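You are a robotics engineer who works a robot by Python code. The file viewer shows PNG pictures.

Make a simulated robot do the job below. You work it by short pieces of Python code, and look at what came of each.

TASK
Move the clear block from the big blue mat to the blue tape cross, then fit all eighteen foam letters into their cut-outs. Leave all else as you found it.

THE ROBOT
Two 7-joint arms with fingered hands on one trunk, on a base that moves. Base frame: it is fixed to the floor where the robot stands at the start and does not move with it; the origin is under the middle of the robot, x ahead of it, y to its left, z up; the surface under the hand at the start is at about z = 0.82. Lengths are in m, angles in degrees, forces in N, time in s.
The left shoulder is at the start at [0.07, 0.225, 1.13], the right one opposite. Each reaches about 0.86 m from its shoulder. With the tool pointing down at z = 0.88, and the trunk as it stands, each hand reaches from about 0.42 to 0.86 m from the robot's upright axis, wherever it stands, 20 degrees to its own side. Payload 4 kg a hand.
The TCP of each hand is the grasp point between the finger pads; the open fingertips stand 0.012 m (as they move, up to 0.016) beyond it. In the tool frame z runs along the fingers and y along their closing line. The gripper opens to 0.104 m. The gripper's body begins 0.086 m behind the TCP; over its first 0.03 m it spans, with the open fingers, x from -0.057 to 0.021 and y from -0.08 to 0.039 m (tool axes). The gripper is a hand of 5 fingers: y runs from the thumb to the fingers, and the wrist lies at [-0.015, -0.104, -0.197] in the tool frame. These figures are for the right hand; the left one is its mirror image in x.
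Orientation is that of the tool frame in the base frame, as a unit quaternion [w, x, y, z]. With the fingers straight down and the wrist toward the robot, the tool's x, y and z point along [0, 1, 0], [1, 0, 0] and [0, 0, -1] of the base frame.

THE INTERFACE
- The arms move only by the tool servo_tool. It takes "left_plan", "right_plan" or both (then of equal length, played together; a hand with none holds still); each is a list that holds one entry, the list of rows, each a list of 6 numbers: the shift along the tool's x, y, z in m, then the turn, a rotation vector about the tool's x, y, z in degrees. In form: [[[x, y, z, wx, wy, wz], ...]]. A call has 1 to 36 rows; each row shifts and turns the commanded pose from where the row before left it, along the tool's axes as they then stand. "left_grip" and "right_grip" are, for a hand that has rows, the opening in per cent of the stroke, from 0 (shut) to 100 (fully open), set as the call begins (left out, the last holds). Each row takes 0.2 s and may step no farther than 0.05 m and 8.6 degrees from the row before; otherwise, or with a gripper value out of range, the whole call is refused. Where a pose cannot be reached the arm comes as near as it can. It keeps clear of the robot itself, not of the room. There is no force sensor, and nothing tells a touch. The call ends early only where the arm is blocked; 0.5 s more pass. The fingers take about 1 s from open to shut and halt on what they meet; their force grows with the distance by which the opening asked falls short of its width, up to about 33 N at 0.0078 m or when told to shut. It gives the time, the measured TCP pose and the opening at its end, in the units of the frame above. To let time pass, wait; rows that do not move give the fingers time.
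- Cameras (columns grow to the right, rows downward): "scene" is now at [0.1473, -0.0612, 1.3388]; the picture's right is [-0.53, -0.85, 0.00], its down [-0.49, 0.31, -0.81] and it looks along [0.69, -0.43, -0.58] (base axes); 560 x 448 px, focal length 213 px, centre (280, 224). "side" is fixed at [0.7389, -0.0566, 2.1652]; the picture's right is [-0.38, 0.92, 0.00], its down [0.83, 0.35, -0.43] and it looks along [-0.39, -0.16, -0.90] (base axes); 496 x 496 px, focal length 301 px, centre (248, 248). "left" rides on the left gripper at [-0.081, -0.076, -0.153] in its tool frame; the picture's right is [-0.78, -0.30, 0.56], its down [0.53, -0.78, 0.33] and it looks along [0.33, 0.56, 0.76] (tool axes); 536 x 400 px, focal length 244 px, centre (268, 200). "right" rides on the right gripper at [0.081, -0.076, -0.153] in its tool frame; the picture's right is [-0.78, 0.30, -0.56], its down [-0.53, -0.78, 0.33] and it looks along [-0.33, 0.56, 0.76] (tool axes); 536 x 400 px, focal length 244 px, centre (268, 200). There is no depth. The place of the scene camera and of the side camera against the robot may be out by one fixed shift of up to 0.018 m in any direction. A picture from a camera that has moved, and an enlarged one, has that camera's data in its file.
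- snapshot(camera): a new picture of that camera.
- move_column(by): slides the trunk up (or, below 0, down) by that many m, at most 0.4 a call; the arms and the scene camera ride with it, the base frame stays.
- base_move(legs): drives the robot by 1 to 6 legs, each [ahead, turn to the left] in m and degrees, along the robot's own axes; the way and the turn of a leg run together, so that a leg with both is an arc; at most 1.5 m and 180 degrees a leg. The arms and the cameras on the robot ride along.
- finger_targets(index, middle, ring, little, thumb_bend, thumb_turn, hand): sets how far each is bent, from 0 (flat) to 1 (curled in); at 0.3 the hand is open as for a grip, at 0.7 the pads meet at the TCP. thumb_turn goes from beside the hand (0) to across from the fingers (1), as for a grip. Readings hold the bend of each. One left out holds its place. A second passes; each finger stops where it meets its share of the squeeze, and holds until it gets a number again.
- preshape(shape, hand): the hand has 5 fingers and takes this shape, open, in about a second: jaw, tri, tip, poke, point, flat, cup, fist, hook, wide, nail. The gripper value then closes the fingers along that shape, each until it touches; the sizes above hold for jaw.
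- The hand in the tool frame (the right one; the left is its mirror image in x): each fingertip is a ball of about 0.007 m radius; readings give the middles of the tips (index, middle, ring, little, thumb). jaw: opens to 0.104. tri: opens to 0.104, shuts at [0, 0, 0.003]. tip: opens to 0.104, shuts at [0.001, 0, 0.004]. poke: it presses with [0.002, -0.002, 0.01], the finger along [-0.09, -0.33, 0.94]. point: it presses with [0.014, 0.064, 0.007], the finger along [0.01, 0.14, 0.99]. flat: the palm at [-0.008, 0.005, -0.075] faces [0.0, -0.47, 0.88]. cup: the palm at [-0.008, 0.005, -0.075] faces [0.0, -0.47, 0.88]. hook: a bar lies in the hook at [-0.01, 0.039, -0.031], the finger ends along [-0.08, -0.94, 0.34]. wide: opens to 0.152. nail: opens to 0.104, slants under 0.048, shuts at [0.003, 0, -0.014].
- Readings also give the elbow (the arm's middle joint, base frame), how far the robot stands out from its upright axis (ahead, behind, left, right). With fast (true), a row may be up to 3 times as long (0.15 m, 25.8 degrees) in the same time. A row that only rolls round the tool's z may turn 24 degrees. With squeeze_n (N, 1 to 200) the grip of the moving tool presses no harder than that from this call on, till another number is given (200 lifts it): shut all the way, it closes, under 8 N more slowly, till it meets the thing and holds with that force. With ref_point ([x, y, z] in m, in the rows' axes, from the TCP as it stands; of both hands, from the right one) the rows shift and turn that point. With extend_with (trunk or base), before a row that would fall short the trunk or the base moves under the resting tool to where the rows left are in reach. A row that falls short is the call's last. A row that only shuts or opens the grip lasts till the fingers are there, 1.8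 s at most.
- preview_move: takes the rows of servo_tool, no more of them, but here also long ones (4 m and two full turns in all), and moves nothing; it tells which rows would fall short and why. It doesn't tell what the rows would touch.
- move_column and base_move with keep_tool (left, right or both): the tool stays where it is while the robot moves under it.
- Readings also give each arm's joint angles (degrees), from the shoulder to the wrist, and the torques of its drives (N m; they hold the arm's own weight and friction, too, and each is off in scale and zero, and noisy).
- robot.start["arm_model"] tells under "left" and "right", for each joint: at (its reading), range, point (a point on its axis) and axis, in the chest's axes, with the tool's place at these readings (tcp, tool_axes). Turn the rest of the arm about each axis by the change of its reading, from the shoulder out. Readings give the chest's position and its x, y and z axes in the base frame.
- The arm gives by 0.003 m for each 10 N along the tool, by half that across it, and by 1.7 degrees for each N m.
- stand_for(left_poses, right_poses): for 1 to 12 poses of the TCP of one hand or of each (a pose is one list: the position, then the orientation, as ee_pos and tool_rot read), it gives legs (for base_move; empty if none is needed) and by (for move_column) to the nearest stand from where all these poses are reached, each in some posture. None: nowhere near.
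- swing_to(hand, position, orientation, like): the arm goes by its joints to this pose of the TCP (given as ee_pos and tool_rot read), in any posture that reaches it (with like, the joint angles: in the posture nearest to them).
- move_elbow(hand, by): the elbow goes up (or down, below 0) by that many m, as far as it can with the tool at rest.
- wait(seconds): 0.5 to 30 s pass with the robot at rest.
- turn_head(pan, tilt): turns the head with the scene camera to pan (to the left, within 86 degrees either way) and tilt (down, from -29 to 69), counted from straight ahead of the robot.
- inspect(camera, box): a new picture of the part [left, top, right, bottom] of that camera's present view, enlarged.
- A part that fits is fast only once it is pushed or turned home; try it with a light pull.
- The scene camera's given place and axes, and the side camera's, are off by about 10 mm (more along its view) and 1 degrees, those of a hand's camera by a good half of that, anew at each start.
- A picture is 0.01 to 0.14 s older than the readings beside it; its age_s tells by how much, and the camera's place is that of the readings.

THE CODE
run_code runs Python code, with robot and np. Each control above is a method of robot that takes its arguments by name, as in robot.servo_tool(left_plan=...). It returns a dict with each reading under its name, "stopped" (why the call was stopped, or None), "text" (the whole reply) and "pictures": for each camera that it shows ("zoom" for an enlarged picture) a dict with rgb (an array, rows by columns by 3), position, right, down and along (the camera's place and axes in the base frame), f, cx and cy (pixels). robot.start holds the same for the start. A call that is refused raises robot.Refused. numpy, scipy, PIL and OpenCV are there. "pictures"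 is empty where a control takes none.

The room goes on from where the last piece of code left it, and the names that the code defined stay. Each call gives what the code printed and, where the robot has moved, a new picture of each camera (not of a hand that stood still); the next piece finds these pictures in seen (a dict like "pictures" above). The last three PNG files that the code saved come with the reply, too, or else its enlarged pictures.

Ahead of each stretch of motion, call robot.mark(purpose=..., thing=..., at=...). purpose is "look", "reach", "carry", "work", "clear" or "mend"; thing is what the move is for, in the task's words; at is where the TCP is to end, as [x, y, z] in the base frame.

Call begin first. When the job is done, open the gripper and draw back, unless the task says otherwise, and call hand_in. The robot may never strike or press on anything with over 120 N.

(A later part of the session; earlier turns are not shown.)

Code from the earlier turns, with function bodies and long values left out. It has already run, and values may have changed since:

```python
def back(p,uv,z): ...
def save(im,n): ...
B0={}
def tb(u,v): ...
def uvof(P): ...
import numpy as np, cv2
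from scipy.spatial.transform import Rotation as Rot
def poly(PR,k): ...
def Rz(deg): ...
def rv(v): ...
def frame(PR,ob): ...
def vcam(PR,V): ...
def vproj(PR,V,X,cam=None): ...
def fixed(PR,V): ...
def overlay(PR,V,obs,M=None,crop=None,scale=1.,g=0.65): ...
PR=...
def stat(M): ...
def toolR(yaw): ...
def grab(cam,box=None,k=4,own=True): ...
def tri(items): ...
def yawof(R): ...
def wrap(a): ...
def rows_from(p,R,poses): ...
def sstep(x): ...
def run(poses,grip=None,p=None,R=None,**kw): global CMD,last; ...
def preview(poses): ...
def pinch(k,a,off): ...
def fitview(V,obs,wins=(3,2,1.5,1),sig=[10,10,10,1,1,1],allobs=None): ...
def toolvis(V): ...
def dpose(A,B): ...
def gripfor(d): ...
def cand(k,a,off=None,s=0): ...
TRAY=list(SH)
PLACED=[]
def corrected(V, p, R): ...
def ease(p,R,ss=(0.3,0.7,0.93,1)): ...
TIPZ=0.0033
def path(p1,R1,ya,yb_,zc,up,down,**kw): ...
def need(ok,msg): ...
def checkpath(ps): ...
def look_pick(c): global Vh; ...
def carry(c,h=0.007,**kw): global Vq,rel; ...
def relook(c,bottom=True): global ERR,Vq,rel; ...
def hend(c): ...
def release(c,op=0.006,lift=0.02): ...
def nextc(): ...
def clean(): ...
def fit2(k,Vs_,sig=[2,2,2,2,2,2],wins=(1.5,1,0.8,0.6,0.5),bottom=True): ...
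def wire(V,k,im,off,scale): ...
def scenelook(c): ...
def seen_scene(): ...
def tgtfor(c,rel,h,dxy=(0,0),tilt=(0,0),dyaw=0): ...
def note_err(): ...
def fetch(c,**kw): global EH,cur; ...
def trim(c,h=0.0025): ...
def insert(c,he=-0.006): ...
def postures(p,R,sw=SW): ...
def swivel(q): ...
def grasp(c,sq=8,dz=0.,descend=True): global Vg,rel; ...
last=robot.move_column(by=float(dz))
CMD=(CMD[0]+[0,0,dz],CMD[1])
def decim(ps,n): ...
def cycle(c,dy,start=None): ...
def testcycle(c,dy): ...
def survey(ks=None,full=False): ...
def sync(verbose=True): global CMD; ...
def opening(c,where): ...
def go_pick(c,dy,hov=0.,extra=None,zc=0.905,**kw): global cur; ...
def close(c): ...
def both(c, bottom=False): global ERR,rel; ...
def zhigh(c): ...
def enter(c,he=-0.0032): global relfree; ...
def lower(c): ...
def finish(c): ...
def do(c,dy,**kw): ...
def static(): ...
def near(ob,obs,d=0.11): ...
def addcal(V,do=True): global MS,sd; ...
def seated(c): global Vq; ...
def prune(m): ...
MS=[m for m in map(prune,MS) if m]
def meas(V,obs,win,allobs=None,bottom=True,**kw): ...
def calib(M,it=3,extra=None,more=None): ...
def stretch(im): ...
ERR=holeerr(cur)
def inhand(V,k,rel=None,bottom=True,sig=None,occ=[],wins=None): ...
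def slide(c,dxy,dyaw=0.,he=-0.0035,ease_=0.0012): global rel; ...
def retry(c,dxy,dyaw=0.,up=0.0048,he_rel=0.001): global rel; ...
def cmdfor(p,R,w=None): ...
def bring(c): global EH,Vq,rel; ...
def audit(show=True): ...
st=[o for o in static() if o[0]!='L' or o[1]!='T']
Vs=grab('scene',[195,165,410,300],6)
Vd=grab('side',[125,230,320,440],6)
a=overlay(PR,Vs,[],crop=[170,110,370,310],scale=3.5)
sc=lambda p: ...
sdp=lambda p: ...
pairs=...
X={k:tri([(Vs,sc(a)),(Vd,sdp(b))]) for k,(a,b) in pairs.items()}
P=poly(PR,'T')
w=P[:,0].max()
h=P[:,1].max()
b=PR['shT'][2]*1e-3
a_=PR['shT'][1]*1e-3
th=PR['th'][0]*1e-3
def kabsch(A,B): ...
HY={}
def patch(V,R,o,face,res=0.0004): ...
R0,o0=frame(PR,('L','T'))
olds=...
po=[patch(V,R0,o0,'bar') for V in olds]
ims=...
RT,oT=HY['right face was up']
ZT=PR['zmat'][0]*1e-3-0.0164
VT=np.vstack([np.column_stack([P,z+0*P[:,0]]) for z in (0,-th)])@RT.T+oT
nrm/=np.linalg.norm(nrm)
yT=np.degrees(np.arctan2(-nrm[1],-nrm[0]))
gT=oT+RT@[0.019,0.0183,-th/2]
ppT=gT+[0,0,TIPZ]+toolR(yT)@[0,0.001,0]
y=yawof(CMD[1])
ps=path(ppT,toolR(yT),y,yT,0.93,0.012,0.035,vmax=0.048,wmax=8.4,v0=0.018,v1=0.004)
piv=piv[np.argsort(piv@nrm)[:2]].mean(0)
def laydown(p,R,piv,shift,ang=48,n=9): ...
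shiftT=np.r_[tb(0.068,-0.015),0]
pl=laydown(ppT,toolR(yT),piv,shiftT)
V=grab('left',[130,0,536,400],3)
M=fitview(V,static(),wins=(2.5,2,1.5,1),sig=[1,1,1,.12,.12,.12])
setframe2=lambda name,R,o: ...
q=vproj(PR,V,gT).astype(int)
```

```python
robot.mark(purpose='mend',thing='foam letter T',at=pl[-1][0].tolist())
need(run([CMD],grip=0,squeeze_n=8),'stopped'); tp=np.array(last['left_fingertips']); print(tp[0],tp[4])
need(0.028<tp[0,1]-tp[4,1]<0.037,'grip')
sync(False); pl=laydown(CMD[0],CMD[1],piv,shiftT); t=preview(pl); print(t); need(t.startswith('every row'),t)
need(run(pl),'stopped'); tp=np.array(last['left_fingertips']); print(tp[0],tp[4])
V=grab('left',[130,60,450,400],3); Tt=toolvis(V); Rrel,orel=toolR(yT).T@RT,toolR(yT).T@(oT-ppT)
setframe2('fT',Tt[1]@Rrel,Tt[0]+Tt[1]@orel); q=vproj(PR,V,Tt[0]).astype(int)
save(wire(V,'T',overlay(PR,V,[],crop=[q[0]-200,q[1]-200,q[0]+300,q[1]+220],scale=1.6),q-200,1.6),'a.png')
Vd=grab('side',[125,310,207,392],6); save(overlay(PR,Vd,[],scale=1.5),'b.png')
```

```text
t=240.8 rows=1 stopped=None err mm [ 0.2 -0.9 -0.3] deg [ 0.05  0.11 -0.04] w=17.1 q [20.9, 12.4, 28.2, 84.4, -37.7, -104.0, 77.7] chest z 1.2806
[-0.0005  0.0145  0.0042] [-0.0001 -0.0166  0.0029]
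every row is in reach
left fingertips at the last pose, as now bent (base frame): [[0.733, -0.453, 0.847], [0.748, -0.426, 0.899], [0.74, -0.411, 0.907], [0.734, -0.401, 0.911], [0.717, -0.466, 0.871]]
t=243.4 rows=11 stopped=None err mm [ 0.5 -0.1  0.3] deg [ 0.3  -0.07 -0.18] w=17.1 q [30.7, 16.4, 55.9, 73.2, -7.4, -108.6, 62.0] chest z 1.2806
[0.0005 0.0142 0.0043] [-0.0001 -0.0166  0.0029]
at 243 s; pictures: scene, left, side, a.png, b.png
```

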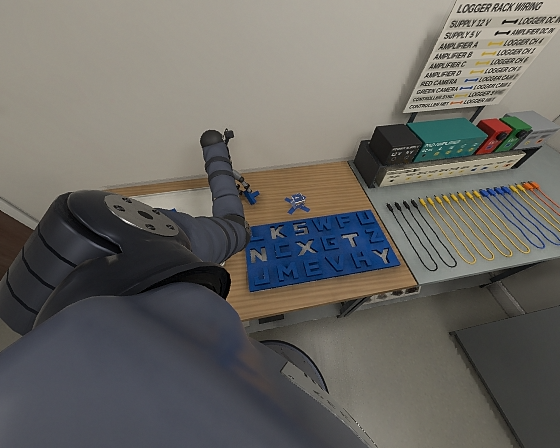

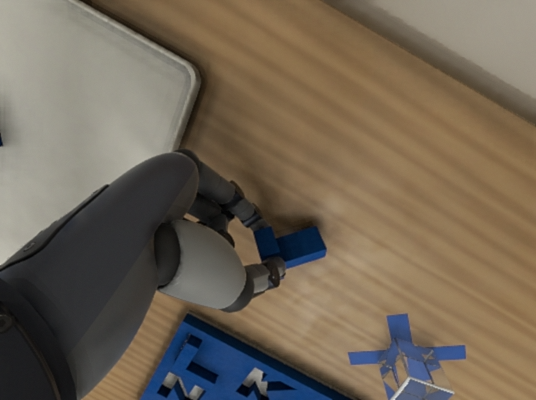

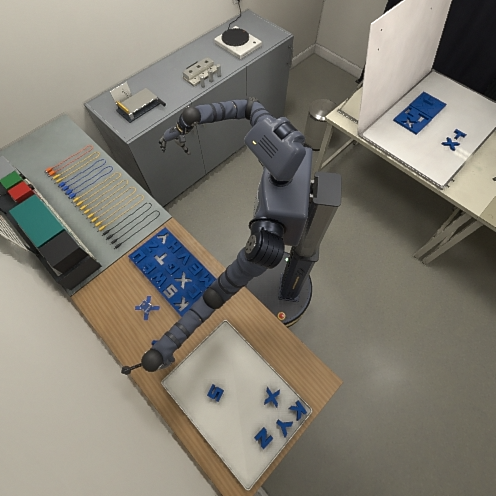

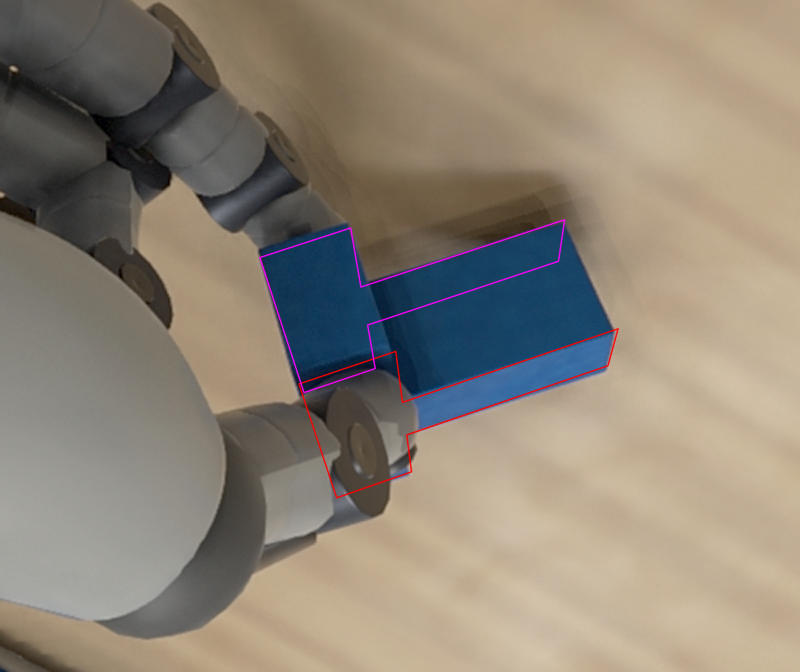

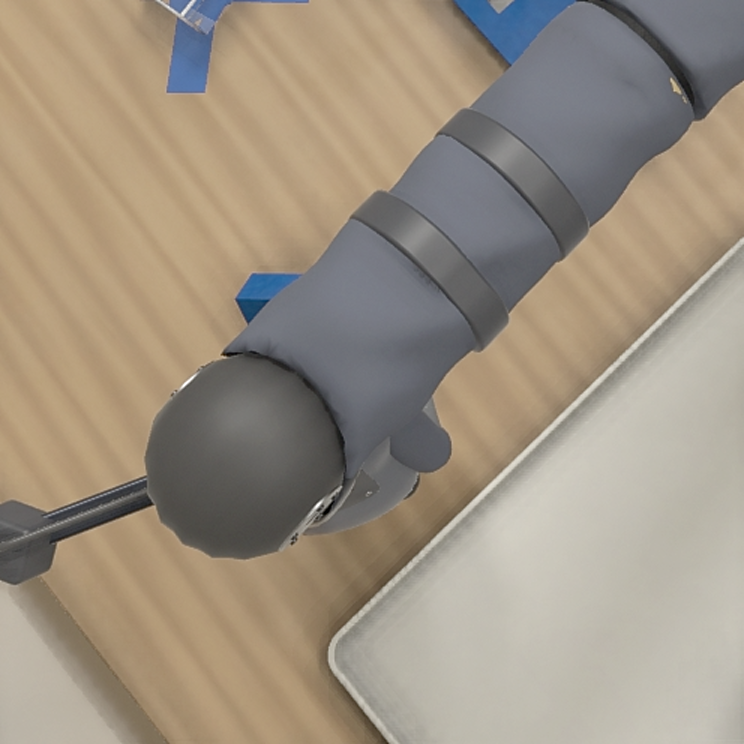

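```python
p,R=CMD; robot.mark(purpose='mend',thing='foam letter T',at=(p+R@[0,0,-0.03]).tolist())
Qf=rv(np.cross([0,0,1],-nrm)*90); Rf=Qf@RT; of=piv+shiftT+Qf@(oT-piv); yaw_f=np.degrees(np.arctan2(Rf[1,0],Rf[0,0])); print(of,yaw_f,Rf[:,2])
yrep=wrap(yaw_f+90+270); p1=p+R@[0,0,-0.032]; p2=np.r_[of[:2],0.885]; print(yrep)
ps=[CMD,(p+R@[0,0,-0.004],R),(p+R@[0,0,-0.016],R),(p1,R)]
w_=Rot.from_matrix(toolR(yrep)@R.T).as_rotvec(); n=9
for s in np.arange(1,n+1)/n:
    e=0.5*s+0.5*sstep(s); ps.append((p1+(p2-p1)*e+[0,0,0.012*np.sin(np.pi*s)],Rot.from_rotvec(w_*e).as_matrix()@R))
print(np.abs(np.array(rows_from(*CMD,ps))).max(0),max(np.linalg.norm(r[3:]) for r in rows_from(*CMD,ps))); checkpath(ps)
need(run(ps,grip=gripfor(0.0353+0.012)),'stopped')
PR['pT2']=np.r_[of*1e3,0,0,yaw_f]
V=grab('left',[130,0,536,400],3); M=fitview(V,static(),wins=(2.5,2,1.5,1),sig=[1,1,1,.12,.12,.12]); print(stat(M) if M else None,dpose(toolvis(V),CMD)); Vh=V
PR['fT']=PR['pT2'].copy(); q=vproj(PR,V,of).astype(int)
save(wire(V,'T',overlay(PR,V,[],crop=[q[0]-250,q[1]-250,q[0]+250,q[1]+250],scale=1.4),q-250,1.4),'a.png')
```

```text
[ 0.7237 -0.4682  0.8418] 13.169601481262278 [0.0022 0.0021 1.    ]
13.169601481262248
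[0.0021 0.0052 0.016  6.4987 1.7382 3.8972] 7.774445090763526
path rows 13 margin 36 wall gap 0.02 | every row is in reach
Traceback (most recent call last):
  File "code82", line 9, in <module>
    print(np.abs(np.array(rows_from(*CMD,ps))).max(0),max(np.linalg.norm(r[3:]) for r in rows_from(*CMD,ps))); checkpath(ps)
                                                                                                               ~~~~~~~~~^^^^
Abort: path
at 243 s; pictures: scene, side
```

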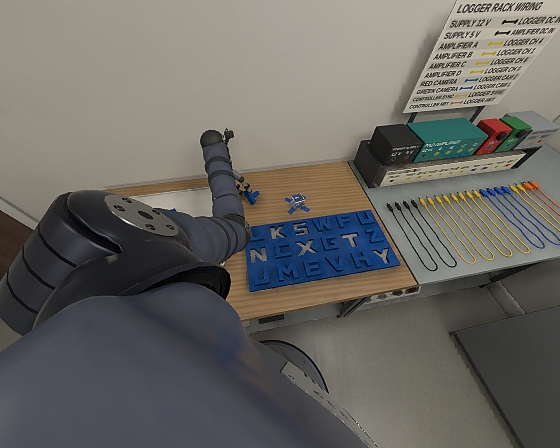

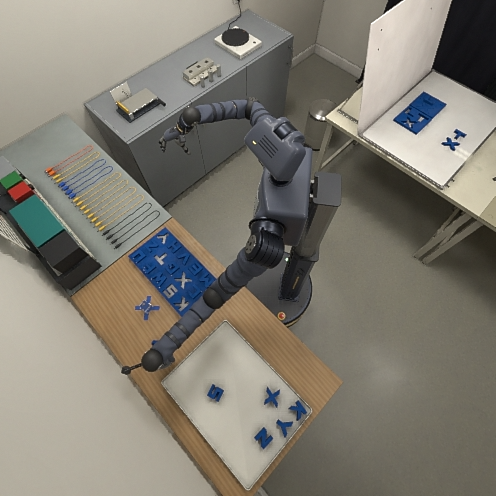

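```python
dvec=R@[0,0,-0.028]+np.r_[tb(-0.005,-0.013),0]; p1=p+dvec
ps=[CMD,(p+dvec*0.13,R),(p+dvec*0.5,R),(p1,R)]
for s in np.arange(1,n+1)/n:
    e=0.5*s+0.5*sstep(s); ps.append((p1+(p2-p1)*e+[0,0,0.012*np.sin(np.pi*s)],Rot.from_rotvec(w_*e).as_matrix()@R))
print('camera v now, max',[round(float(uvof(a+b@np.array([-0.081,-0.076,-0.153]))[1]),3) for a,b in ps]); checkpath(ps)
robot.mark(purpose='mend',thing='foam letter T',at=p2.tolist())
need(run(ps,grip=gripfor(0.0353+0.012)),'stopped')
PR['pT2']=np.r_[of*1e3,0,0,yaw_f]
V=grab('left',[130,0,536,400],3); M=fitview(V,static(),wins=(2.5,2,1.5,1),sig=[1,1,1,.12,.12,.12]); print(stat(M) if M else None,dpose(toolvis(V),CMD)); Vh=V
PR['fT']=PR['pT2'].copy(); q=vproj(PR,V,of).astype(int)
save(wire(V,'T',overlay(PR,V,[],crop=[q[0]-250,q[1]-250,q[0]+250,q[1]+250],scale=1.4),q-250,1.4),'a.png')
```

```text
camera v now, max [0.947, 0.946, 0.945, 0.942, 0.937, 0.929, 0.918, 0.905, 0.889, 0.873, 0.858, 0.845, 0.836]
path rows 13 margin 36 wall gap 0.03 | every row is in reach
t=247.3 rows=13 stopped=None err mm [ 0.  -0.4  0.2] deg [ 0.14  0.18 -0.01] w=32.3 q [16.0, 13.1, 23.2, 93.3, -27.6, -95.0, 57.2] chest z 1.2813
None (array([ 0.85, -0.97, -1.05]), array([0.13, 0.03, 0.1 ]))
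at 247 s; pictures: scene, left, side, a.png
```

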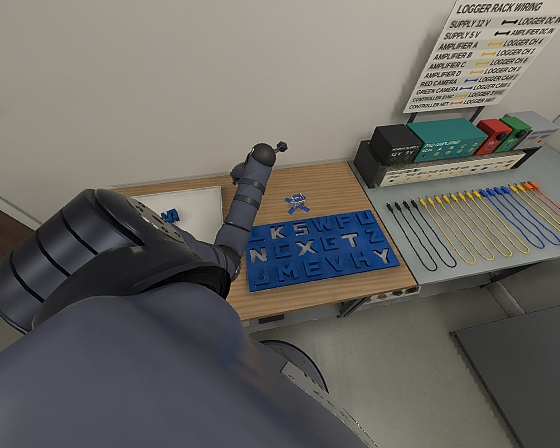

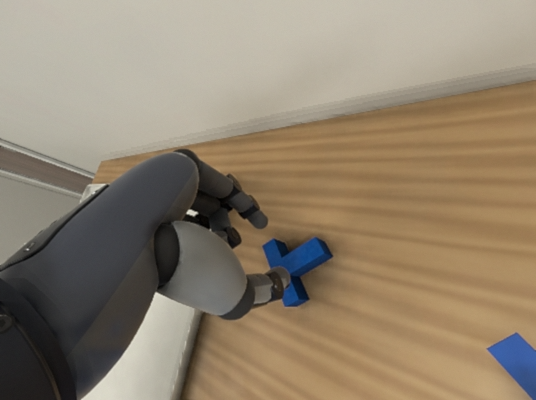

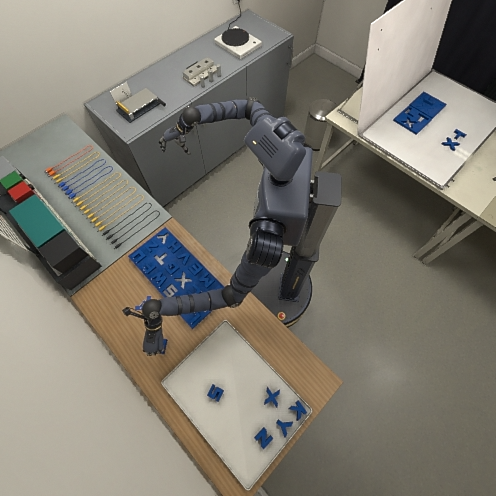

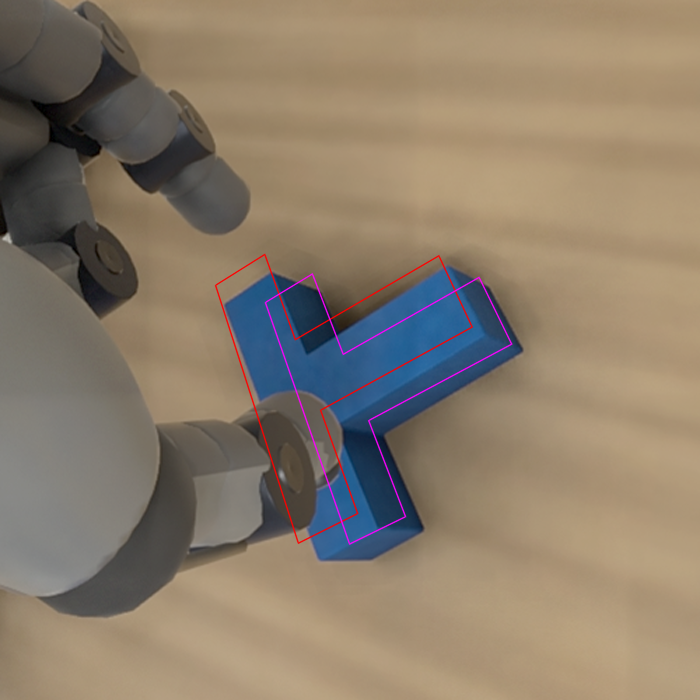

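```python
F=fixed(PR,Vh); cT=back(F,np.array([(225,304),(272,273),(447,266),(482,338)])/1.4+q-250,of[2]); 
L_=np.array([[w,h],[w,b],[a_,-h],[-a_,-h]]); 
best=None
for sx in (1,-1):
    A=L_*[sx,1]; ca,cb=A.mean(0),cT[:,:2].mean(0); H_=(cT[:,:2]-cb).T@(A-ca); an=np.arctan2(H_[1,0]-H_[0,1],H_[0,0]+H_[1,1]); R2=Rz(np.degrees(an))[:2,:2]; t2=cb-R2@ca; e=np.abs(A@R2.T+t2-cT[:,:2]).max()
    if best is None or e<best[0]: best=(e,t2,np.degrees(an))
print(best); PR['fT']=np.r_[best[1]*1e3,of[2]*1e3,0,0,best[2]]
_,m,sd=inhand(Vh,'T',None,sig=[3,3,1,.15,.15,3]); print(stat([m]),PR['fT'],sd,of)
RT2,oT2=frame(PR,('F','T','fT'))
th_,ix,d=pinch('T',270,-1.); cT=dict(k='T',a=270,off=-1.,s=0,mid=(th_+ix)/2,span=np.linalg.norm(th_-ix),y0=wrap(PR['fT'][5]+360),y1=-113.); cur=cT
yp=cT['y0']; pp=RT2@np.r_[cT['mid'],0]+oT2+[0,0,-0.005+TIPZ]+toolR(yp)@[0,0.0007,0]; print(pp,yp,cT['span'])
ps=ease(*corrected(Vh,pp,toolR(yp)),ss=(0.3,0.62,0.87,1)); t=preview(ps); need(t.startswith('every row'),t)
robot.mark(purpose='mend',thing='foam letter T',at=pp.tolist())
need(run(ps,grip=gripfor(cT['span']+0.014)),'stopped')
V=grab('left',[130,60,450,400],3); Tt=toolvis(V); _,m,sd=inhand(V,'T',None,sig=[3,3,1.5,.15,.15,1]); R_,o_=frame(PR,('F','T','fT')); e=(Tt[0]-(R_@np.r_[cT['mid'],0]+o_+[0,0,-0.005+TIPZ]))@Tt[1]*1e3; print(stat([m]),'tool offset',e)
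need(abs(e[0])<2.5 and abs(e[1])<3.5 and abs(e[2])<1.6,'off')
need(run([CMD],grip=0,squeeze_n=9),'stopped'); tp=np.array(last['left_fingertips']); print(tp[0],tp[4])
Vg=V=grab('left',[130,60,450,400],3); rel,m,sd=inhand(V,'T'); print(stat([m]),PR['fT'],'tip depth',-((tp[[0,4]]-rel[1])@rel[0])[:,2]*1e3,'tips in letter',((tp[[0,4]]-rel[1])@rel[0])[:,:2]*1e3)
q=vproj(PR,V,frame(PR,('F','T','fT'))[1]); save(overlay(PR,V,[],[m],crop=[q[0]-220,q[1]-220,q[0]+260,q[1]+220],scale=1.4),'b.png')
_relook=relook
def relook(c,bottom=True):
    tp=np.array(last['left_fingertips']); need(tp[0,1]-tp[4,1]>max(0.0175,c['span']-0.014),'letter lost')
    _relook(c,bottom); need(len(Vq['m']['e'])>75,'letter not seen in the hand')
```

```text
(np.float64(0.0008292440332879347), array([ 0.7199, -0.4703]), np.float64(15.409200350771455))
n=246 med|r|=0.10px 0.028mm out=0.00 [ 720.4831 -470.1519  840.7849   -0.1594   -0.1377   15.8049] [0.0429 0.0812 0.1613 0.0909 0.0887 0.0617] [ 0.7237 -0.4682  0.8418]
[ 0.7214 -0.4709  0.8391] 15.804909212426423 0.030200000000000865
t=248.5 rows=4 stopped=None err mm [ 2.   0.2 -1.4] deg [ 0.19  0.13 -0.34] w=28.4 q [15.0, 11.3, 23.3, 86.9, -29.5, -89.2, 62.8] chest z 1.2813
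n=165 med|r|=0.16px 0.039mm out=0.01 tool offset [0.6731 1.8323 0.7956]
t=249.6 rows=1 stopped=None err mm [ 2.   0.1 -1. ] deg [ 0.1   0.2  -0.34] w=13.5 q [15.0, 11.3, 23.3, 87.0, -29.5, -89.3, 62.8] chest z 1.2813
[-0.0013  0.0115  0.0039] [-0.0002 -0.0155  0.003 ]
n=145 med|r|=0.16px 0.038mm out=0.00 [ 720.364  -471.4522  841.4996   -0.0492   -0.9946   13.8088] tip depth [6.4985 5.1348] tips in letter [[ 13.2233  -1.0958]
 [-13.778   -0.7938]]
at 250 s; pictures: scene, left, side, b.png
```

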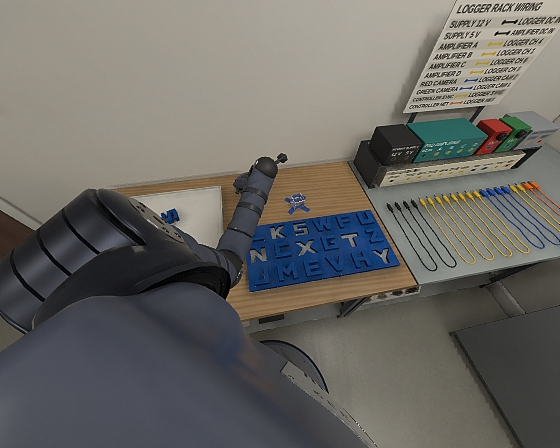

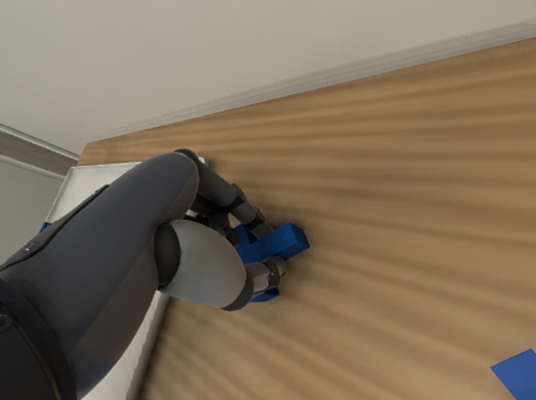

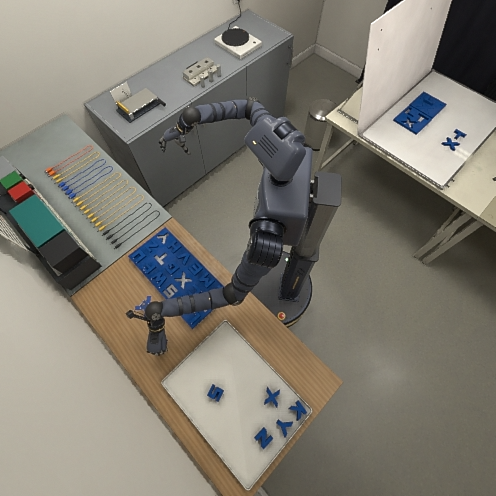

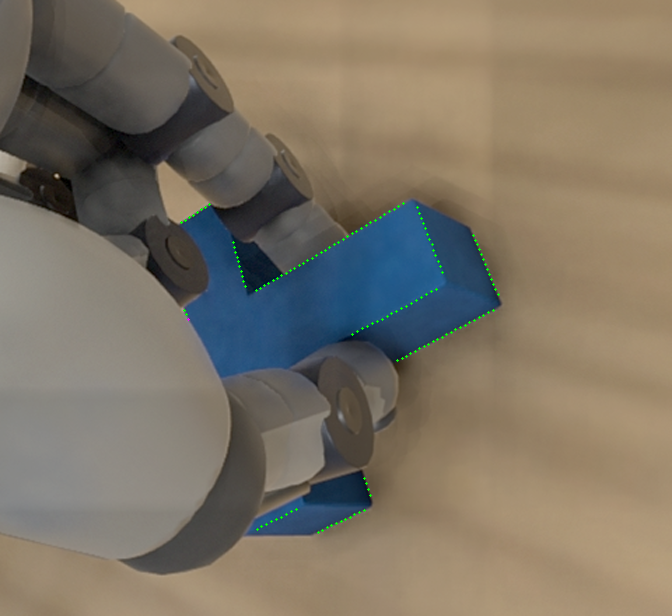

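```python
bring(cur)
```

```text
path rows 19 margin 34 wall gap 0.09 | every row is in reach
t=253.9 rows=19 stopped=None err mm [ 0.1 -0.6 -1.2] deg [-0.3  -0.01  0.01] w=11.4 q [20.4, 13.7, -19.1, 93.9, 28.6, -73.4, -14.8] chest z 1.2818
  view n=953 med|r|=0.19px 0.050mm out=0.01 | letter n=136 med|r|=0.13px 0.031mm out=0.02 sd [0.05 0.12 0.2  0.12 0.16 0.11] slip [-0.03  0.85  0.27] [ 1.35  0.78 -2.35]
  ERR xy [1.54 0.29] z 11.38 yaw 2.41 tilt [0.82 1.23] gap -1.78 tool-cmd [-0.44 -1.23 -0.22] [-0.14  0.02  0.03] tips [-0.0013, 0.0115, 0.0039] [-0.0019, -0.0149, 0.0027]
at 254 s; pictures: scene, left, side, a.png
```

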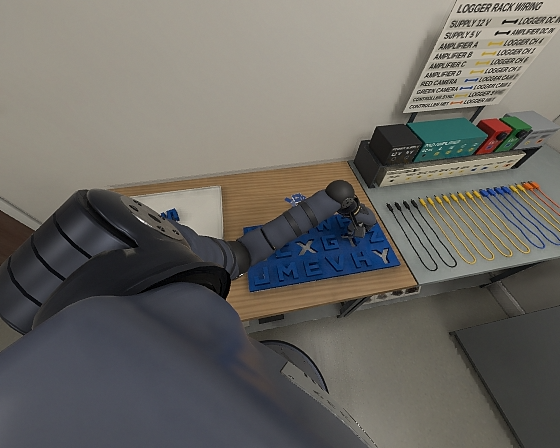

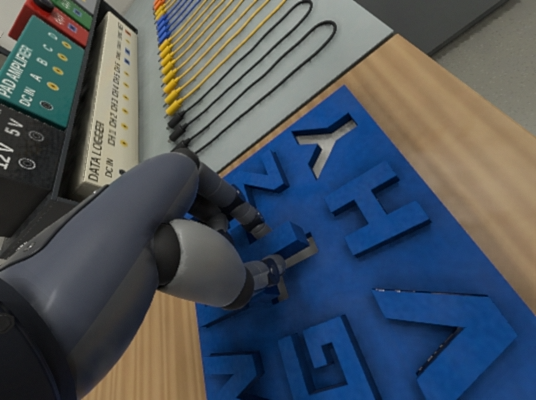

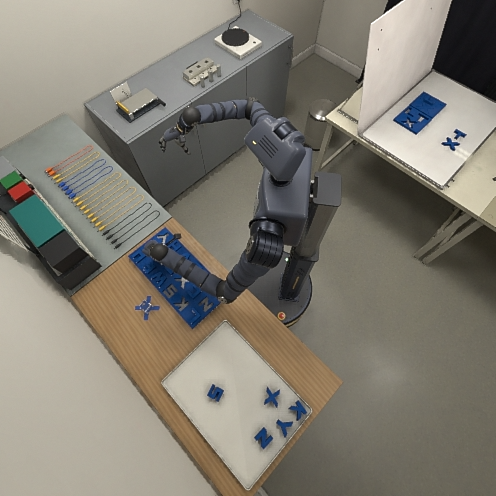

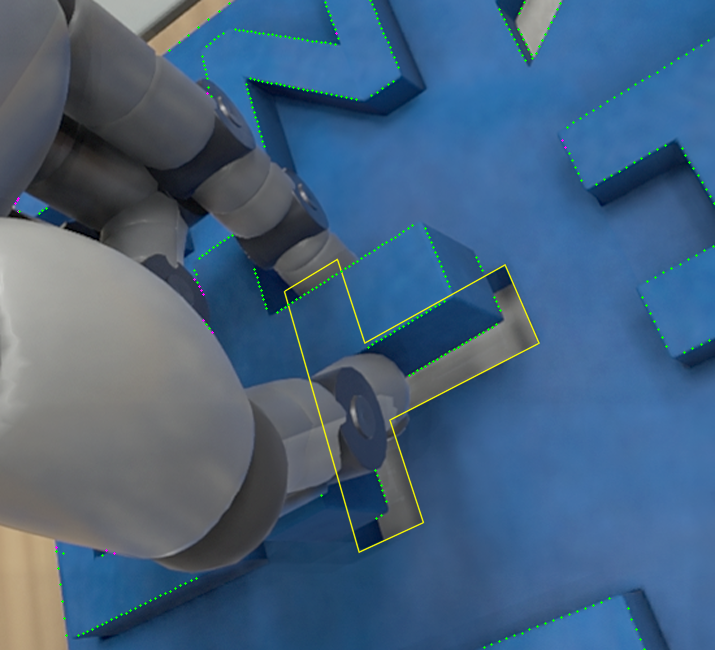

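```python
import inspect as _i
trim(cur); both(cur); print(ERR)
```

```text
t=254.7 rows=3 stopped=None err mm [ 1.2 -0.2 -1.1] deg [-0.14 -0.17  0.05] w=11.4 q [19.5, 14.6, -18.5, 92.9, 31.9, -71.0, -18.2] chest z 1.2817
  view n=978 med|r|=0.19px 0.047mm out=0.02 | letter n=151 med|r|=0.14px 0.035mm out=0.06 sd [0.05 0.11 0.18 0.12 0.16 0.11] slip [-0.   -0.02 -0.03] [ 0.12 -0.05 -0.05]
  ERR xy [-0.83  0.81] z 2.49 yaw 0.23 tilt [0.13 0.12] gap -0.09 tool-cmd [ 0.68 -0.35 -0.2 ] [-0.14 -0.15  0.2 ] tips [-0.0013, 0.0115, 0.0039] [-0.0019, -0.0149, 0.0027]
  two views ['n=98 med|r|=0.09px 0.022mm out=0.02', 'n=63 med|r|=0.06px 0.035mm out=0.00'] xy [-1.06  0.9 ] z 2.74 yaw 0.36 tilt [0.51 0.46] gap -0.38
{'xy': array([-1.06,  0.9 ]), 'z': np.float64(2.74), 'zlo': np.float64(2.45), 'yaw': np.float64(0.36), 'tilt': array([0.51, 0.46]), 'gap': np.float64(-0.38)}
at 255 s; pictures: scene, left, side, a.png
```

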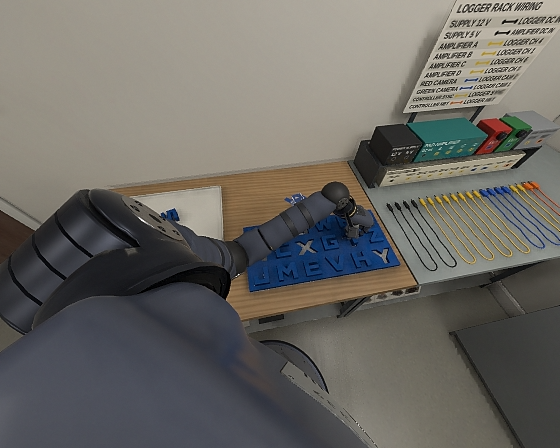

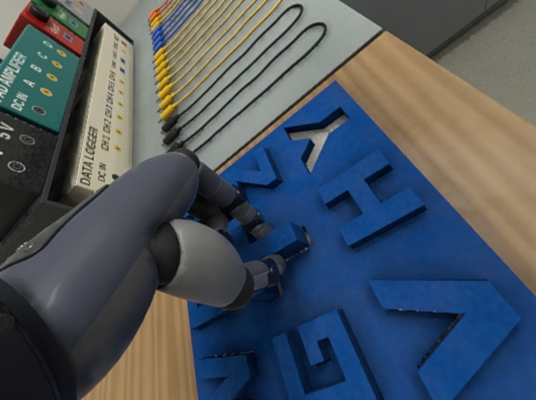

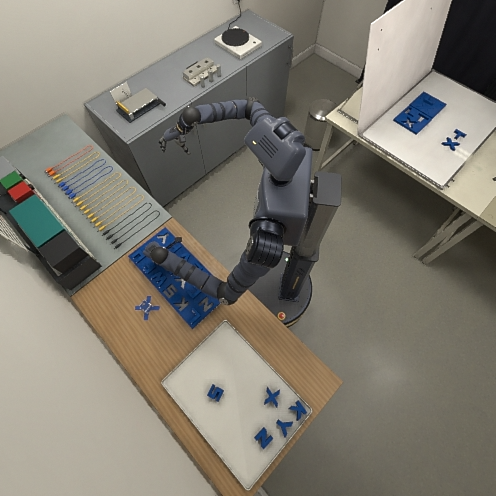

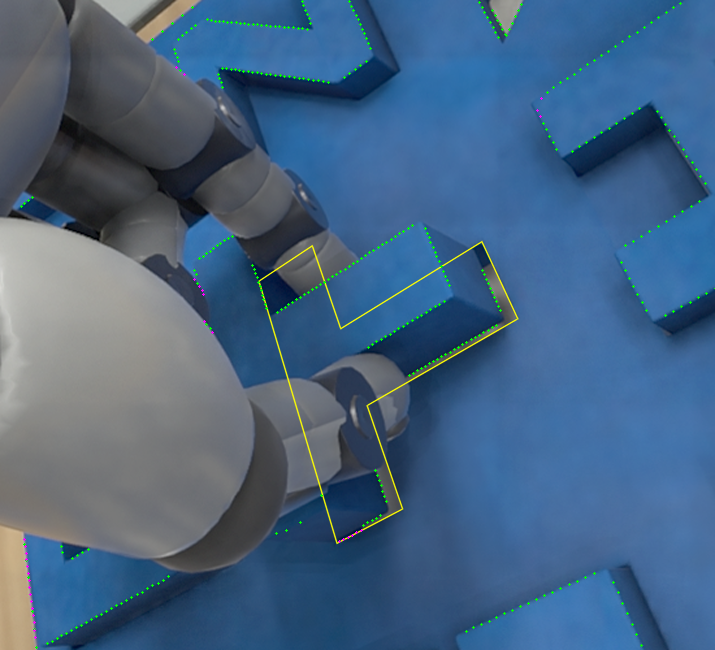

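```python
import dis
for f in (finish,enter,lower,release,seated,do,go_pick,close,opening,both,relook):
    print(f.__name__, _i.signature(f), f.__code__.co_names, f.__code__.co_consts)
dis.dis(finish)
```

```text
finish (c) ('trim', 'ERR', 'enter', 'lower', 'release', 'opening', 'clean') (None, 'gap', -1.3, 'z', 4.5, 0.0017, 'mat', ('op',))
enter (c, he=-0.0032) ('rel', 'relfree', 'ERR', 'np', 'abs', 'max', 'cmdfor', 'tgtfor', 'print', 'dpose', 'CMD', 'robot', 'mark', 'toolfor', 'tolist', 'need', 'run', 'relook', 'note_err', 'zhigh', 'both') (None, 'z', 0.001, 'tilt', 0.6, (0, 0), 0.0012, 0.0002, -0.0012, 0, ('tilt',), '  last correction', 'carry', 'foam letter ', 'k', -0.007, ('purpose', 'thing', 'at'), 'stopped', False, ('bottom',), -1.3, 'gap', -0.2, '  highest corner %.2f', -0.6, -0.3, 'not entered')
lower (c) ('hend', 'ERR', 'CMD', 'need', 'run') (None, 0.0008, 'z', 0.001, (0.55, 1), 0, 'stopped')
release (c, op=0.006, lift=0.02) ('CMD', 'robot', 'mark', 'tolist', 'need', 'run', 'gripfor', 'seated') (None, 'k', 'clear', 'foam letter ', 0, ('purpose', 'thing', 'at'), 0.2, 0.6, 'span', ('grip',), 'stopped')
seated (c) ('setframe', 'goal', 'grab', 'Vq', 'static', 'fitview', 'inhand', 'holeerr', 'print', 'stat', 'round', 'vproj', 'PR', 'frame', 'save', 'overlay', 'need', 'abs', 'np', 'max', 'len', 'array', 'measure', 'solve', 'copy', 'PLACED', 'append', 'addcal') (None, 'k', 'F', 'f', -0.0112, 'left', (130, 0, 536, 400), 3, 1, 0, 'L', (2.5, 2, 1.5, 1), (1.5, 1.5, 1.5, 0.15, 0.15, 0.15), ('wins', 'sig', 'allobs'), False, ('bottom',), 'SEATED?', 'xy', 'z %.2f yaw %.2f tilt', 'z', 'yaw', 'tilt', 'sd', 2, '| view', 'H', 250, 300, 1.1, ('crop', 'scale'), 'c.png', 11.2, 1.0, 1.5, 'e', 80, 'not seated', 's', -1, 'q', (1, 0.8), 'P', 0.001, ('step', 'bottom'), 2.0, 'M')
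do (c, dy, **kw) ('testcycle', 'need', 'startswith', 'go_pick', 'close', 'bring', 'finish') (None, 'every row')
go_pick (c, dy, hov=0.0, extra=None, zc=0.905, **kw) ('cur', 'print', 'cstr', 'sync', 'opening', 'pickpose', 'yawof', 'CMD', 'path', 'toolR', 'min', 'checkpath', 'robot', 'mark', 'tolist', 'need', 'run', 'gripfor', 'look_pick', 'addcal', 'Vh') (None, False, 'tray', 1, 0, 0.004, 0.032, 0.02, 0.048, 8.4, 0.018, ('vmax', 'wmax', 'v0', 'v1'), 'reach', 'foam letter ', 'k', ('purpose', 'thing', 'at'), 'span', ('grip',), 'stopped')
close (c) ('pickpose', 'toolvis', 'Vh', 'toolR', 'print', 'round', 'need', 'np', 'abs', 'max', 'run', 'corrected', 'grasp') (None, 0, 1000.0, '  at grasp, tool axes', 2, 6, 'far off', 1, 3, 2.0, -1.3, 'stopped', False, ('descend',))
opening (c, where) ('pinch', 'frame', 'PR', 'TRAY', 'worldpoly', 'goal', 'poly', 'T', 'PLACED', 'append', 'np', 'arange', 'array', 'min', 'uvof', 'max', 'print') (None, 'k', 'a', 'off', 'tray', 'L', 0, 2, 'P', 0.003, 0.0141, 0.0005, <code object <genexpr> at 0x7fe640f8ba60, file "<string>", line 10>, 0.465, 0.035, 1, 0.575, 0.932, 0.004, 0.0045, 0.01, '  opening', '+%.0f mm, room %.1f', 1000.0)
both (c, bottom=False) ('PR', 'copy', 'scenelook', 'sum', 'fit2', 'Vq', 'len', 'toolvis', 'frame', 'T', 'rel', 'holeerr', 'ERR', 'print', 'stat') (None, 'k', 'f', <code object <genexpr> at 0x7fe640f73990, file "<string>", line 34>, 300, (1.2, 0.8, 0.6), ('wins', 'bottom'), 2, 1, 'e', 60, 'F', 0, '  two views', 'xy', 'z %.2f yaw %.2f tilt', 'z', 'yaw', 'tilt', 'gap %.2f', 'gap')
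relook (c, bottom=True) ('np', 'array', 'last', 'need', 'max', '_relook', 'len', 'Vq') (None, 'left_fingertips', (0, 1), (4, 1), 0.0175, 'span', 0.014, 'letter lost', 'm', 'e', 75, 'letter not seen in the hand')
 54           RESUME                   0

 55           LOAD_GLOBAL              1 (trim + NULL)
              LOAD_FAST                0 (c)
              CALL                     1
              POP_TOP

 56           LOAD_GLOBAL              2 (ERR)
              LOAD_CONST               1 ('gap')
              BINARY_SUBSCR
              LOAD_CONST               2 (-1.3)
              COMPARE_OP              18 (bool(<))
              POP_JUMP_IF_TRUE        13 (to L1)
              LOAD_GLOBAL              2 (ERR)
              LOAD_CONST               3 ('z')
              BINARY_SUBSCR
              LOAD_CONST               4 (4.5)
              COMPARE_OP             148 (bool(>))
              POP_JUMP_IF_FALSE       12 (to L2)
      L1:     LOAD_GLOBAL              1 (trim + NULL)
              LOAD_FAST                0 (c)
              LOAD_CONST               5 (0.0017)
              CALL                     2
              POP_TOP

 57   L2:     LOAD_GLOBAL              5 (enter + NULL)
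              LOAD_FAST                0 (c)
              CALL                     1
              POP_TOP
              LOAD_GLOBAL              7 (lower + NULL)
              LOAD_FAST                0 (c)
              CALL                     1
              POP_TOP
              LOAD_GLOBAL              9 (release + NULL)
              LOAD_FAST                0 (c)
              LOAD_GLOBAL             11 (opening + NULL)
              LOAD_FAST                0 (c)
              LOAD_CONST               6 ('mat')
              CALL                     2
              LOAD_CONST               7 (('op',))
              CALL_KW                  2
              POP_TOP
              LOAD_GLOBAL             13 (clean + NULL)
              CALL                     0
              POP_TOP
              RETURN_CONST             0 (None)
at 255 s; pictures: none, as the robot has not moved
```

```python
enter(cur); lower(cur); release(cur,op=opening(cur,'mat')); clean(); print(PLACED, TRAY)
```

```text
last correction [-0.76 -0.49 -0.04] [-0.04 -0.08 -0.26]
t=255.8 rows=4 stopped=None err mm [-0.1  0.   1.6] deg [-0.07  0.03  0.07] w=11.4 q [19.4, 14.5, -18.8, 91.9, 32.1, -70.1, -19.0] chest z 1.2818
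  view n=958 med|r|=0.20px 0.051mm out=0.01 | letter n=106 med|r|=0.09px 0.021mm out=0.02 sd [0.09 0.28 0.44 0.33 0.26 0.14] slip [-0.22 -0.25 -0.51] [ 0.31 -0.14  0.07]
  ERR xy [-0.41 -0.2 ] z -2.14 yaw -0.19 tilt [0.35 0.77] gap 0.35 tool-cmd [ 0.26 -0.47  0.38] [-0.08 -0.05 -0.02] tips [-0.0013, 0.0115, 0.0039] [-0.0019, -0.0149, 0.0027]
  highest corner -1.58
t=256.5 rows=2 stopped=None err mm [ 0.6  0.2 -0.6] deg [-0.07  0.03  0.07] w=11.4 q [19.2, 14.5, -18.9, 91.5, 32.2, -69.5, -19.3] chest z 1.2818
  opening mat +8 mm, room 3.2
t=258.8 rows=5 stopped=None err mm [ 1.1 -1.1  0.2] deg [-0.1  -0.09  0.07] w=22.7 q [20.4, 14.8, -18.7, 93.9, 32.3, -72.6, -17.7] chest z 1.2818
SEATED? T n=143 med|r|=0.14px 0.036mm out=0.00 xy [-0.66  0.04] z -11.00 yaw 0.21 tilt [0.19 0.4 ] sd [0.07 0.16 0.28 0.21 0.22 0.1 ] | view n=953 med|r|=0.19px 0.049mm out=0.00
['G', 'H', 'F', 'C', 'W', 'U', 'M', 'E', 'L', 'J', 'Z', 'V', 'T'] ['S', 'N', 'Y', 'X', 'K']
at 259 s; pictures: scene, left, side, a.png, c.png
```

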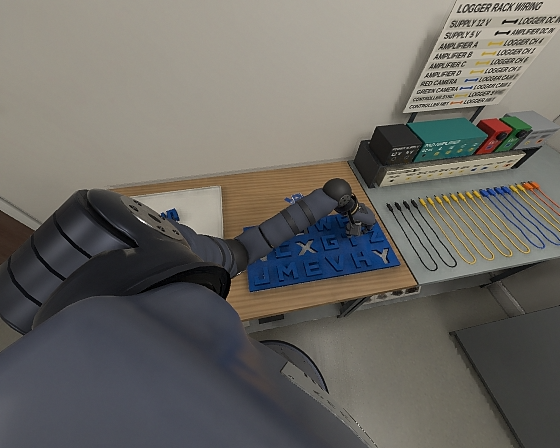

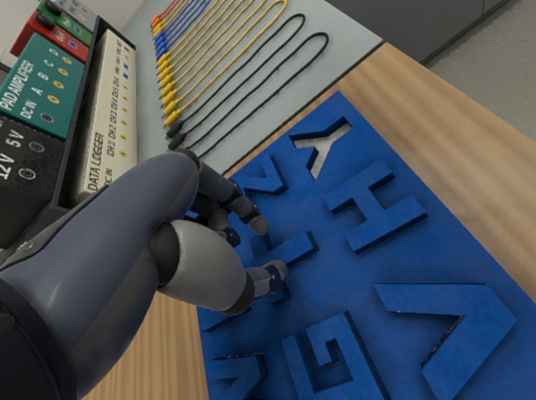

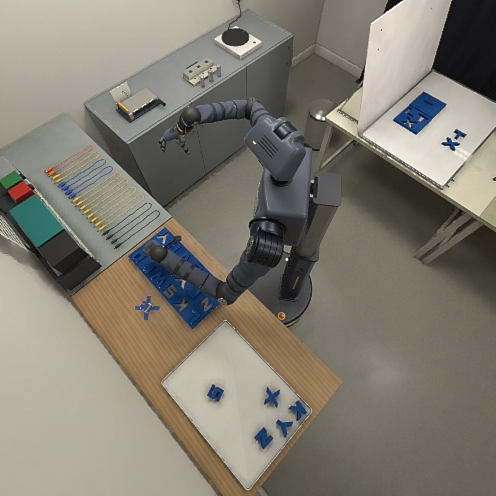

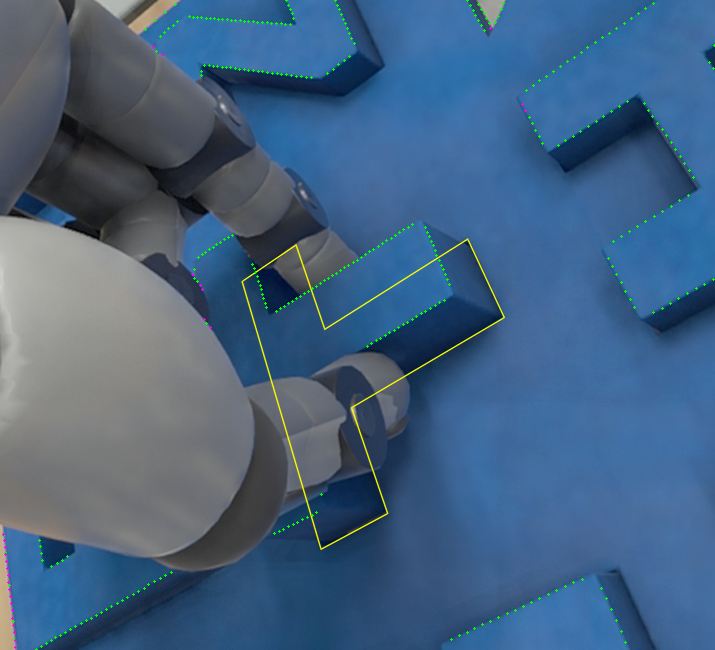

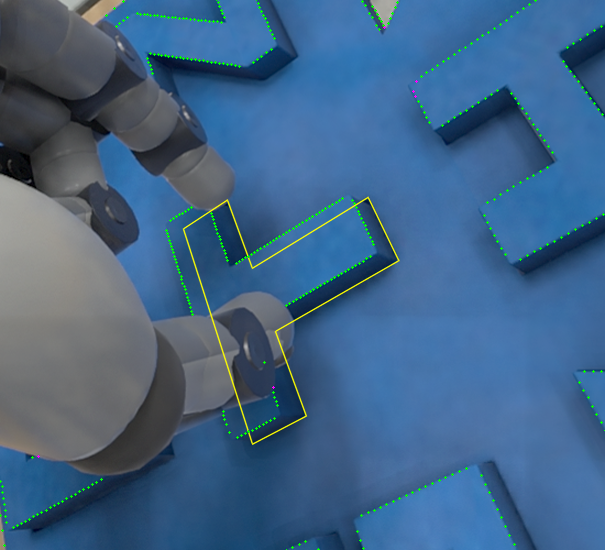

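```python
sync(); survey()
```

```text
sync [ 0.08 -0.04  0.1 ] [ 0.018 -0.029 -0.022] rms 0.83 tip dev 0.96
OK  S a0 off0 s0 y0 85 y1 -23 margin 16 (20 30) span 65 rim 116 n 18 {} dy 199 27 17 
OK  S a0 off0 s180 y0 85 y1 -203 margin 14 (20 39) span 65 rim 116 n 40 {} dy 199 27 38 
OK  S a180 off0 s0 y0 -95 y1 -203 margin 28 (31 39) span 65 rim 116 n 18 {} dy 19 18 17 
OK  S a180 off0 s180 y0 -95 y1 -23 margin 22 (31 30) span 65 rim 116 n 15 {} dy 19 18 14 
OK  S a90 off0 s180 y0 175 y1 247 margin 14 (14 41) span 60 rim 95 n 15 {} dy -71 18 14 
OK  S a270 off0 s0 y0 -5 y1 -113 margin 28 (39 41) span 60 rim 95 n 18 {} dy 109 18 17 
OK  N a90 off0 s0 y0 66 y1 -293 margin 19 (39 19) span 63 rim 32 n 49 {} dy 180 25 47 
OK  N a90 off0 s180 y0 66 y1 -113 margin 12 (39 19) span 63 rim 32 n 26 {} dy 180 25 25 
OK  N a0 off18 s180 y0 -24 y1 -203 margin 24 (42 38) span 65 rim 85 n 26 {} dy 90 23 25 
OK  N a0 off-18 s180 y0 -24 y1 -203 margin 26 (36 41) span 65 rim 49 n 26 {} dy 90 24 25 
OK  Y a0 off0 s0 y0 79 y1 -23 margin 14 (34 23) span 52 rim 21 n 28 {} dy 193 26 27 
OK  Y a270 off-14 s0 y0 -11 y1 -113 margin 34 (40 47) span 30 rim 54 n 28 {} dy 103 23 27 
OK  X a0 off0 s180 y0 100 y1 -203 margin 5 (16 45) span 37 rim 55 n 42 {} dy 214 29 40 
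OK  X a180 off0 s0 y0 -80 y1 -203 margin 18 (22 45) span 37 rim 55 n 20 {} dy 34 21 19 
OK  X a180 off0 s180 y0 -80 y1 -23 margin 12 (22 23) span 37 rim 55 n 19 {} dy 34 21 18 
OK  X a270 off0 s0 y0 10 y1 -113 margin 17 (24 29) span 41 rim 47 n 20 {} dy 124 21 19 
OK  X a270 off0 s180 y0 10 y1 -293 margin 12 (24 12) span 41 rim 47 n 42 {} dy 124 21 40 
OK  K a270 off0 s0 y0 -31 y1 -113 margin 27 (31 34) span 42 rim -5 n 19 {} dy 83 24 18
at 259 s; pictures: scene, side
```

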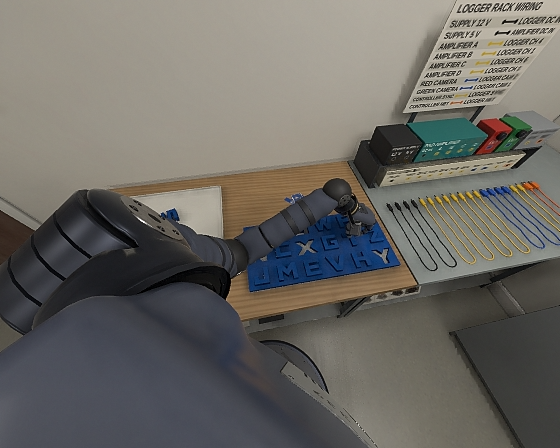

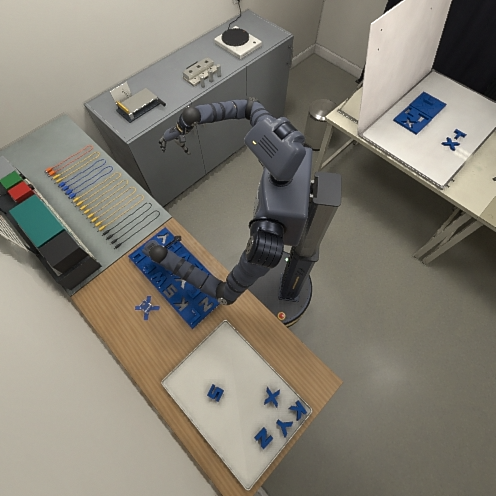

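```python
cS=cand('S',180,s=180); r=testcycle(cS,19); print(r)
do(cS,19); print(PLACED,TRAY)
```

```text
('every row is in reach', 17, 18, 14)
S a180 off0 s180 y0 -95 y1 -23 margin 22 (31 30) span 65 rim 116 n 15 {}
  opening tray +11 mm, room 4.6
path rows 18 margin 30 wall gap 0.15 | every row is in reach
t=263.1 rows=18 stopped=None err mm [-1.2 -0.5 -2. ] deg [-0.   -0.11 -0.09] w=61.0 q [-31.5, 38.2, 61.2, 70.6, 81.8, -81.4, -81.0] chest z 1.2818
hover view n=218 med|r|=0.21px 0.051mm out=0.01 own [-0.14  0.91  1.15 -0.18  0.18 -0.05] | letter n=218 med|r|=0.21px 0.051mm out=0.01 tool-cmd [-0.95  0.23 -0.25] [-0.13  0.14 -0.16]
  cal h 25.433 th 21.28 clr 0.842 dep 11.27 zmat 836.93 ztray 824.56 mat [ 406.   -549.26 -113.15] left [ 0.61  0.08  4.04 -0.02  0.13  0.13]
  at grasp, tool axes [-0.93 -0.12  0.29]
t=264.6 rows=1 stopped=None err mm [-1.3 -0.7 -2. ] deg [-0.   -0.11 -0.09] w=46.8 q [-31.4, 38.1, 61.2, 70.6, 81.7, -81.4, -81.0] chest z 1.2818
tips [-0.0007  0.0299  0.0034] [-0.0004 -0.031   0.0035] span 60.9 of 64.8
grasp: tool-wanted [-1.32  1.17 -1.18] [ 0.06  0.09 -0.22] | letter n=292 med|r|=0.18px 0.045mm out=0.00 moved [-0.01 -0.01 -0.01  0.07 -0.24  0.15] tip depth 5.4 5.6
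path rows 14 margin 23 wall gap 0.14 | every row is in reach
t=267.9 rows=14 stopped=None err mm [ 1.6 -0.2 -0.9] deg [-0.13  0.17 -0.16] w=46.0 q [4.9, 12.3, -11.4, 111.6, -20.0, -96.4, 59.9] chest z 1.2822
  view n=1050 med|r|=0.18px 0.042mm out=0.00 | letter n=311 med|r|=0.15px 0.036mm out=0.01 sd [0.07 0.03 0.11 0.1  0.09 0.07] slip [-0.08 -0.22  0.77] [-0.61 -0.14 -0.12]
  ERR xy [-0.03 -0.67] z 11.36 yaw 0.12 tilt [-0.55  0.24] gap 0.13 tool-cmd [ 0.88  0.01 -0.09] [-0.02  0.06 -0.01] tips [-0.0007, 0.0299, 0.0034] [-0.0004, -0.031, 0.0035]
t=269.0 rows=3 stopped=None err mm [-0.1  0.2 -1. ] deg [-0.29 -0.02  0.06] w=46.0 q [4.4, 12.1, -11.2, 110.3, -19.8, -95.1, 60.3] chest z 1.2822
  view n=987 med|r|=0.20px 0.041mm out=0.00 | letter n=311 med|r|=0.16px 0.039mm out=0.01 sd [0.07 0.03 0.11 0.1  0.1  0.07] slip [ 0.16  0.04 -0.2 ] [0.29 0.13 0.33]
  ERR xy [0.08 0.26] z 2.28 yaw -0.23 tilt [0.19 0.09] gap 0.49 tool-cmd [ 0.02 -0.15 -0.51] [-0.24  0.02  0.1 ] tips [-0.0007, 0.0299, 0.0034] [-0.0004, -0.031, 0.0035]
  last correction [ 0.18 -0.13 -0.21] [-0.12  0.    0.28]
t=270.1 rows=4 stopped=None err mm [0.2 0.3 0.2] deg [-0.17 -0.02 -0.23] w=46.0 q [4.1, 12.0, -11.3, 109.5, -20.0, -94.1, 60.7] chest z 1.2822
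  view n=961 med|r|=0.20px 0.043mm out=0.00 | letter n=231 med|r|=0.23px 0.057mm out=0.01 sd [0.18 0.07 0.28 0.17 0.22 0.08] slip [-0.05  0.01 -0.08] [-0.48 -0.04  0.25]
  ERR xy [-0.37 -0.13] z -3.27 yaw -0.49 tilt [-0.28  0.13] gap 0.25 tool-cmd [-0.13 -0.45 -0.45] [-0.12  0.03 -0.19] tips [-0.0007, 0.0299, 0.0034] [-0.0004, -0.031, 0.0035]
  highest corner -3.09
t=271.0 rows=2 stopped=None err mm [ 0.2 -0.2 -1.1] deg [-0.17 -0.02 -0.23] w=46.0 q [3.9, 12.0, -11.3, 109.2, -20.0, -93.6, 60.9] chest z 1.2822
  opening mat +8 mm, room 3.1
t=273.3 rows=5 stopped=None err mm [-1.5  1.2  0.6] deg [-0.17 -0.02 -0.23] w=58.0 q [5.2, 12.6, -11.5, 112.0, -19.4, -97.4, 59.8] chest z 1.2815
SEATED? S n=262 med|r|=0.17px 0.047mm out=0.00 xy [0.47 0.24] z -11.18 yaw 0.35 tilt [ 0.39 -0.21] sd [0.16 0.07 0.29 0.14 0.24 0.08] | view n=1062 med|r|=0.18px 0.042mm out=0.00
['G', 'H', 'F', 'C', 'W', 'U', 'M', 'E', 'L', 'J', 'Z', 'V', 'T', 'S'] ['N', 'Y', 'X', 'K']
at 273 s; pictures: scene, left, side, b.png, a.png, c.png
```

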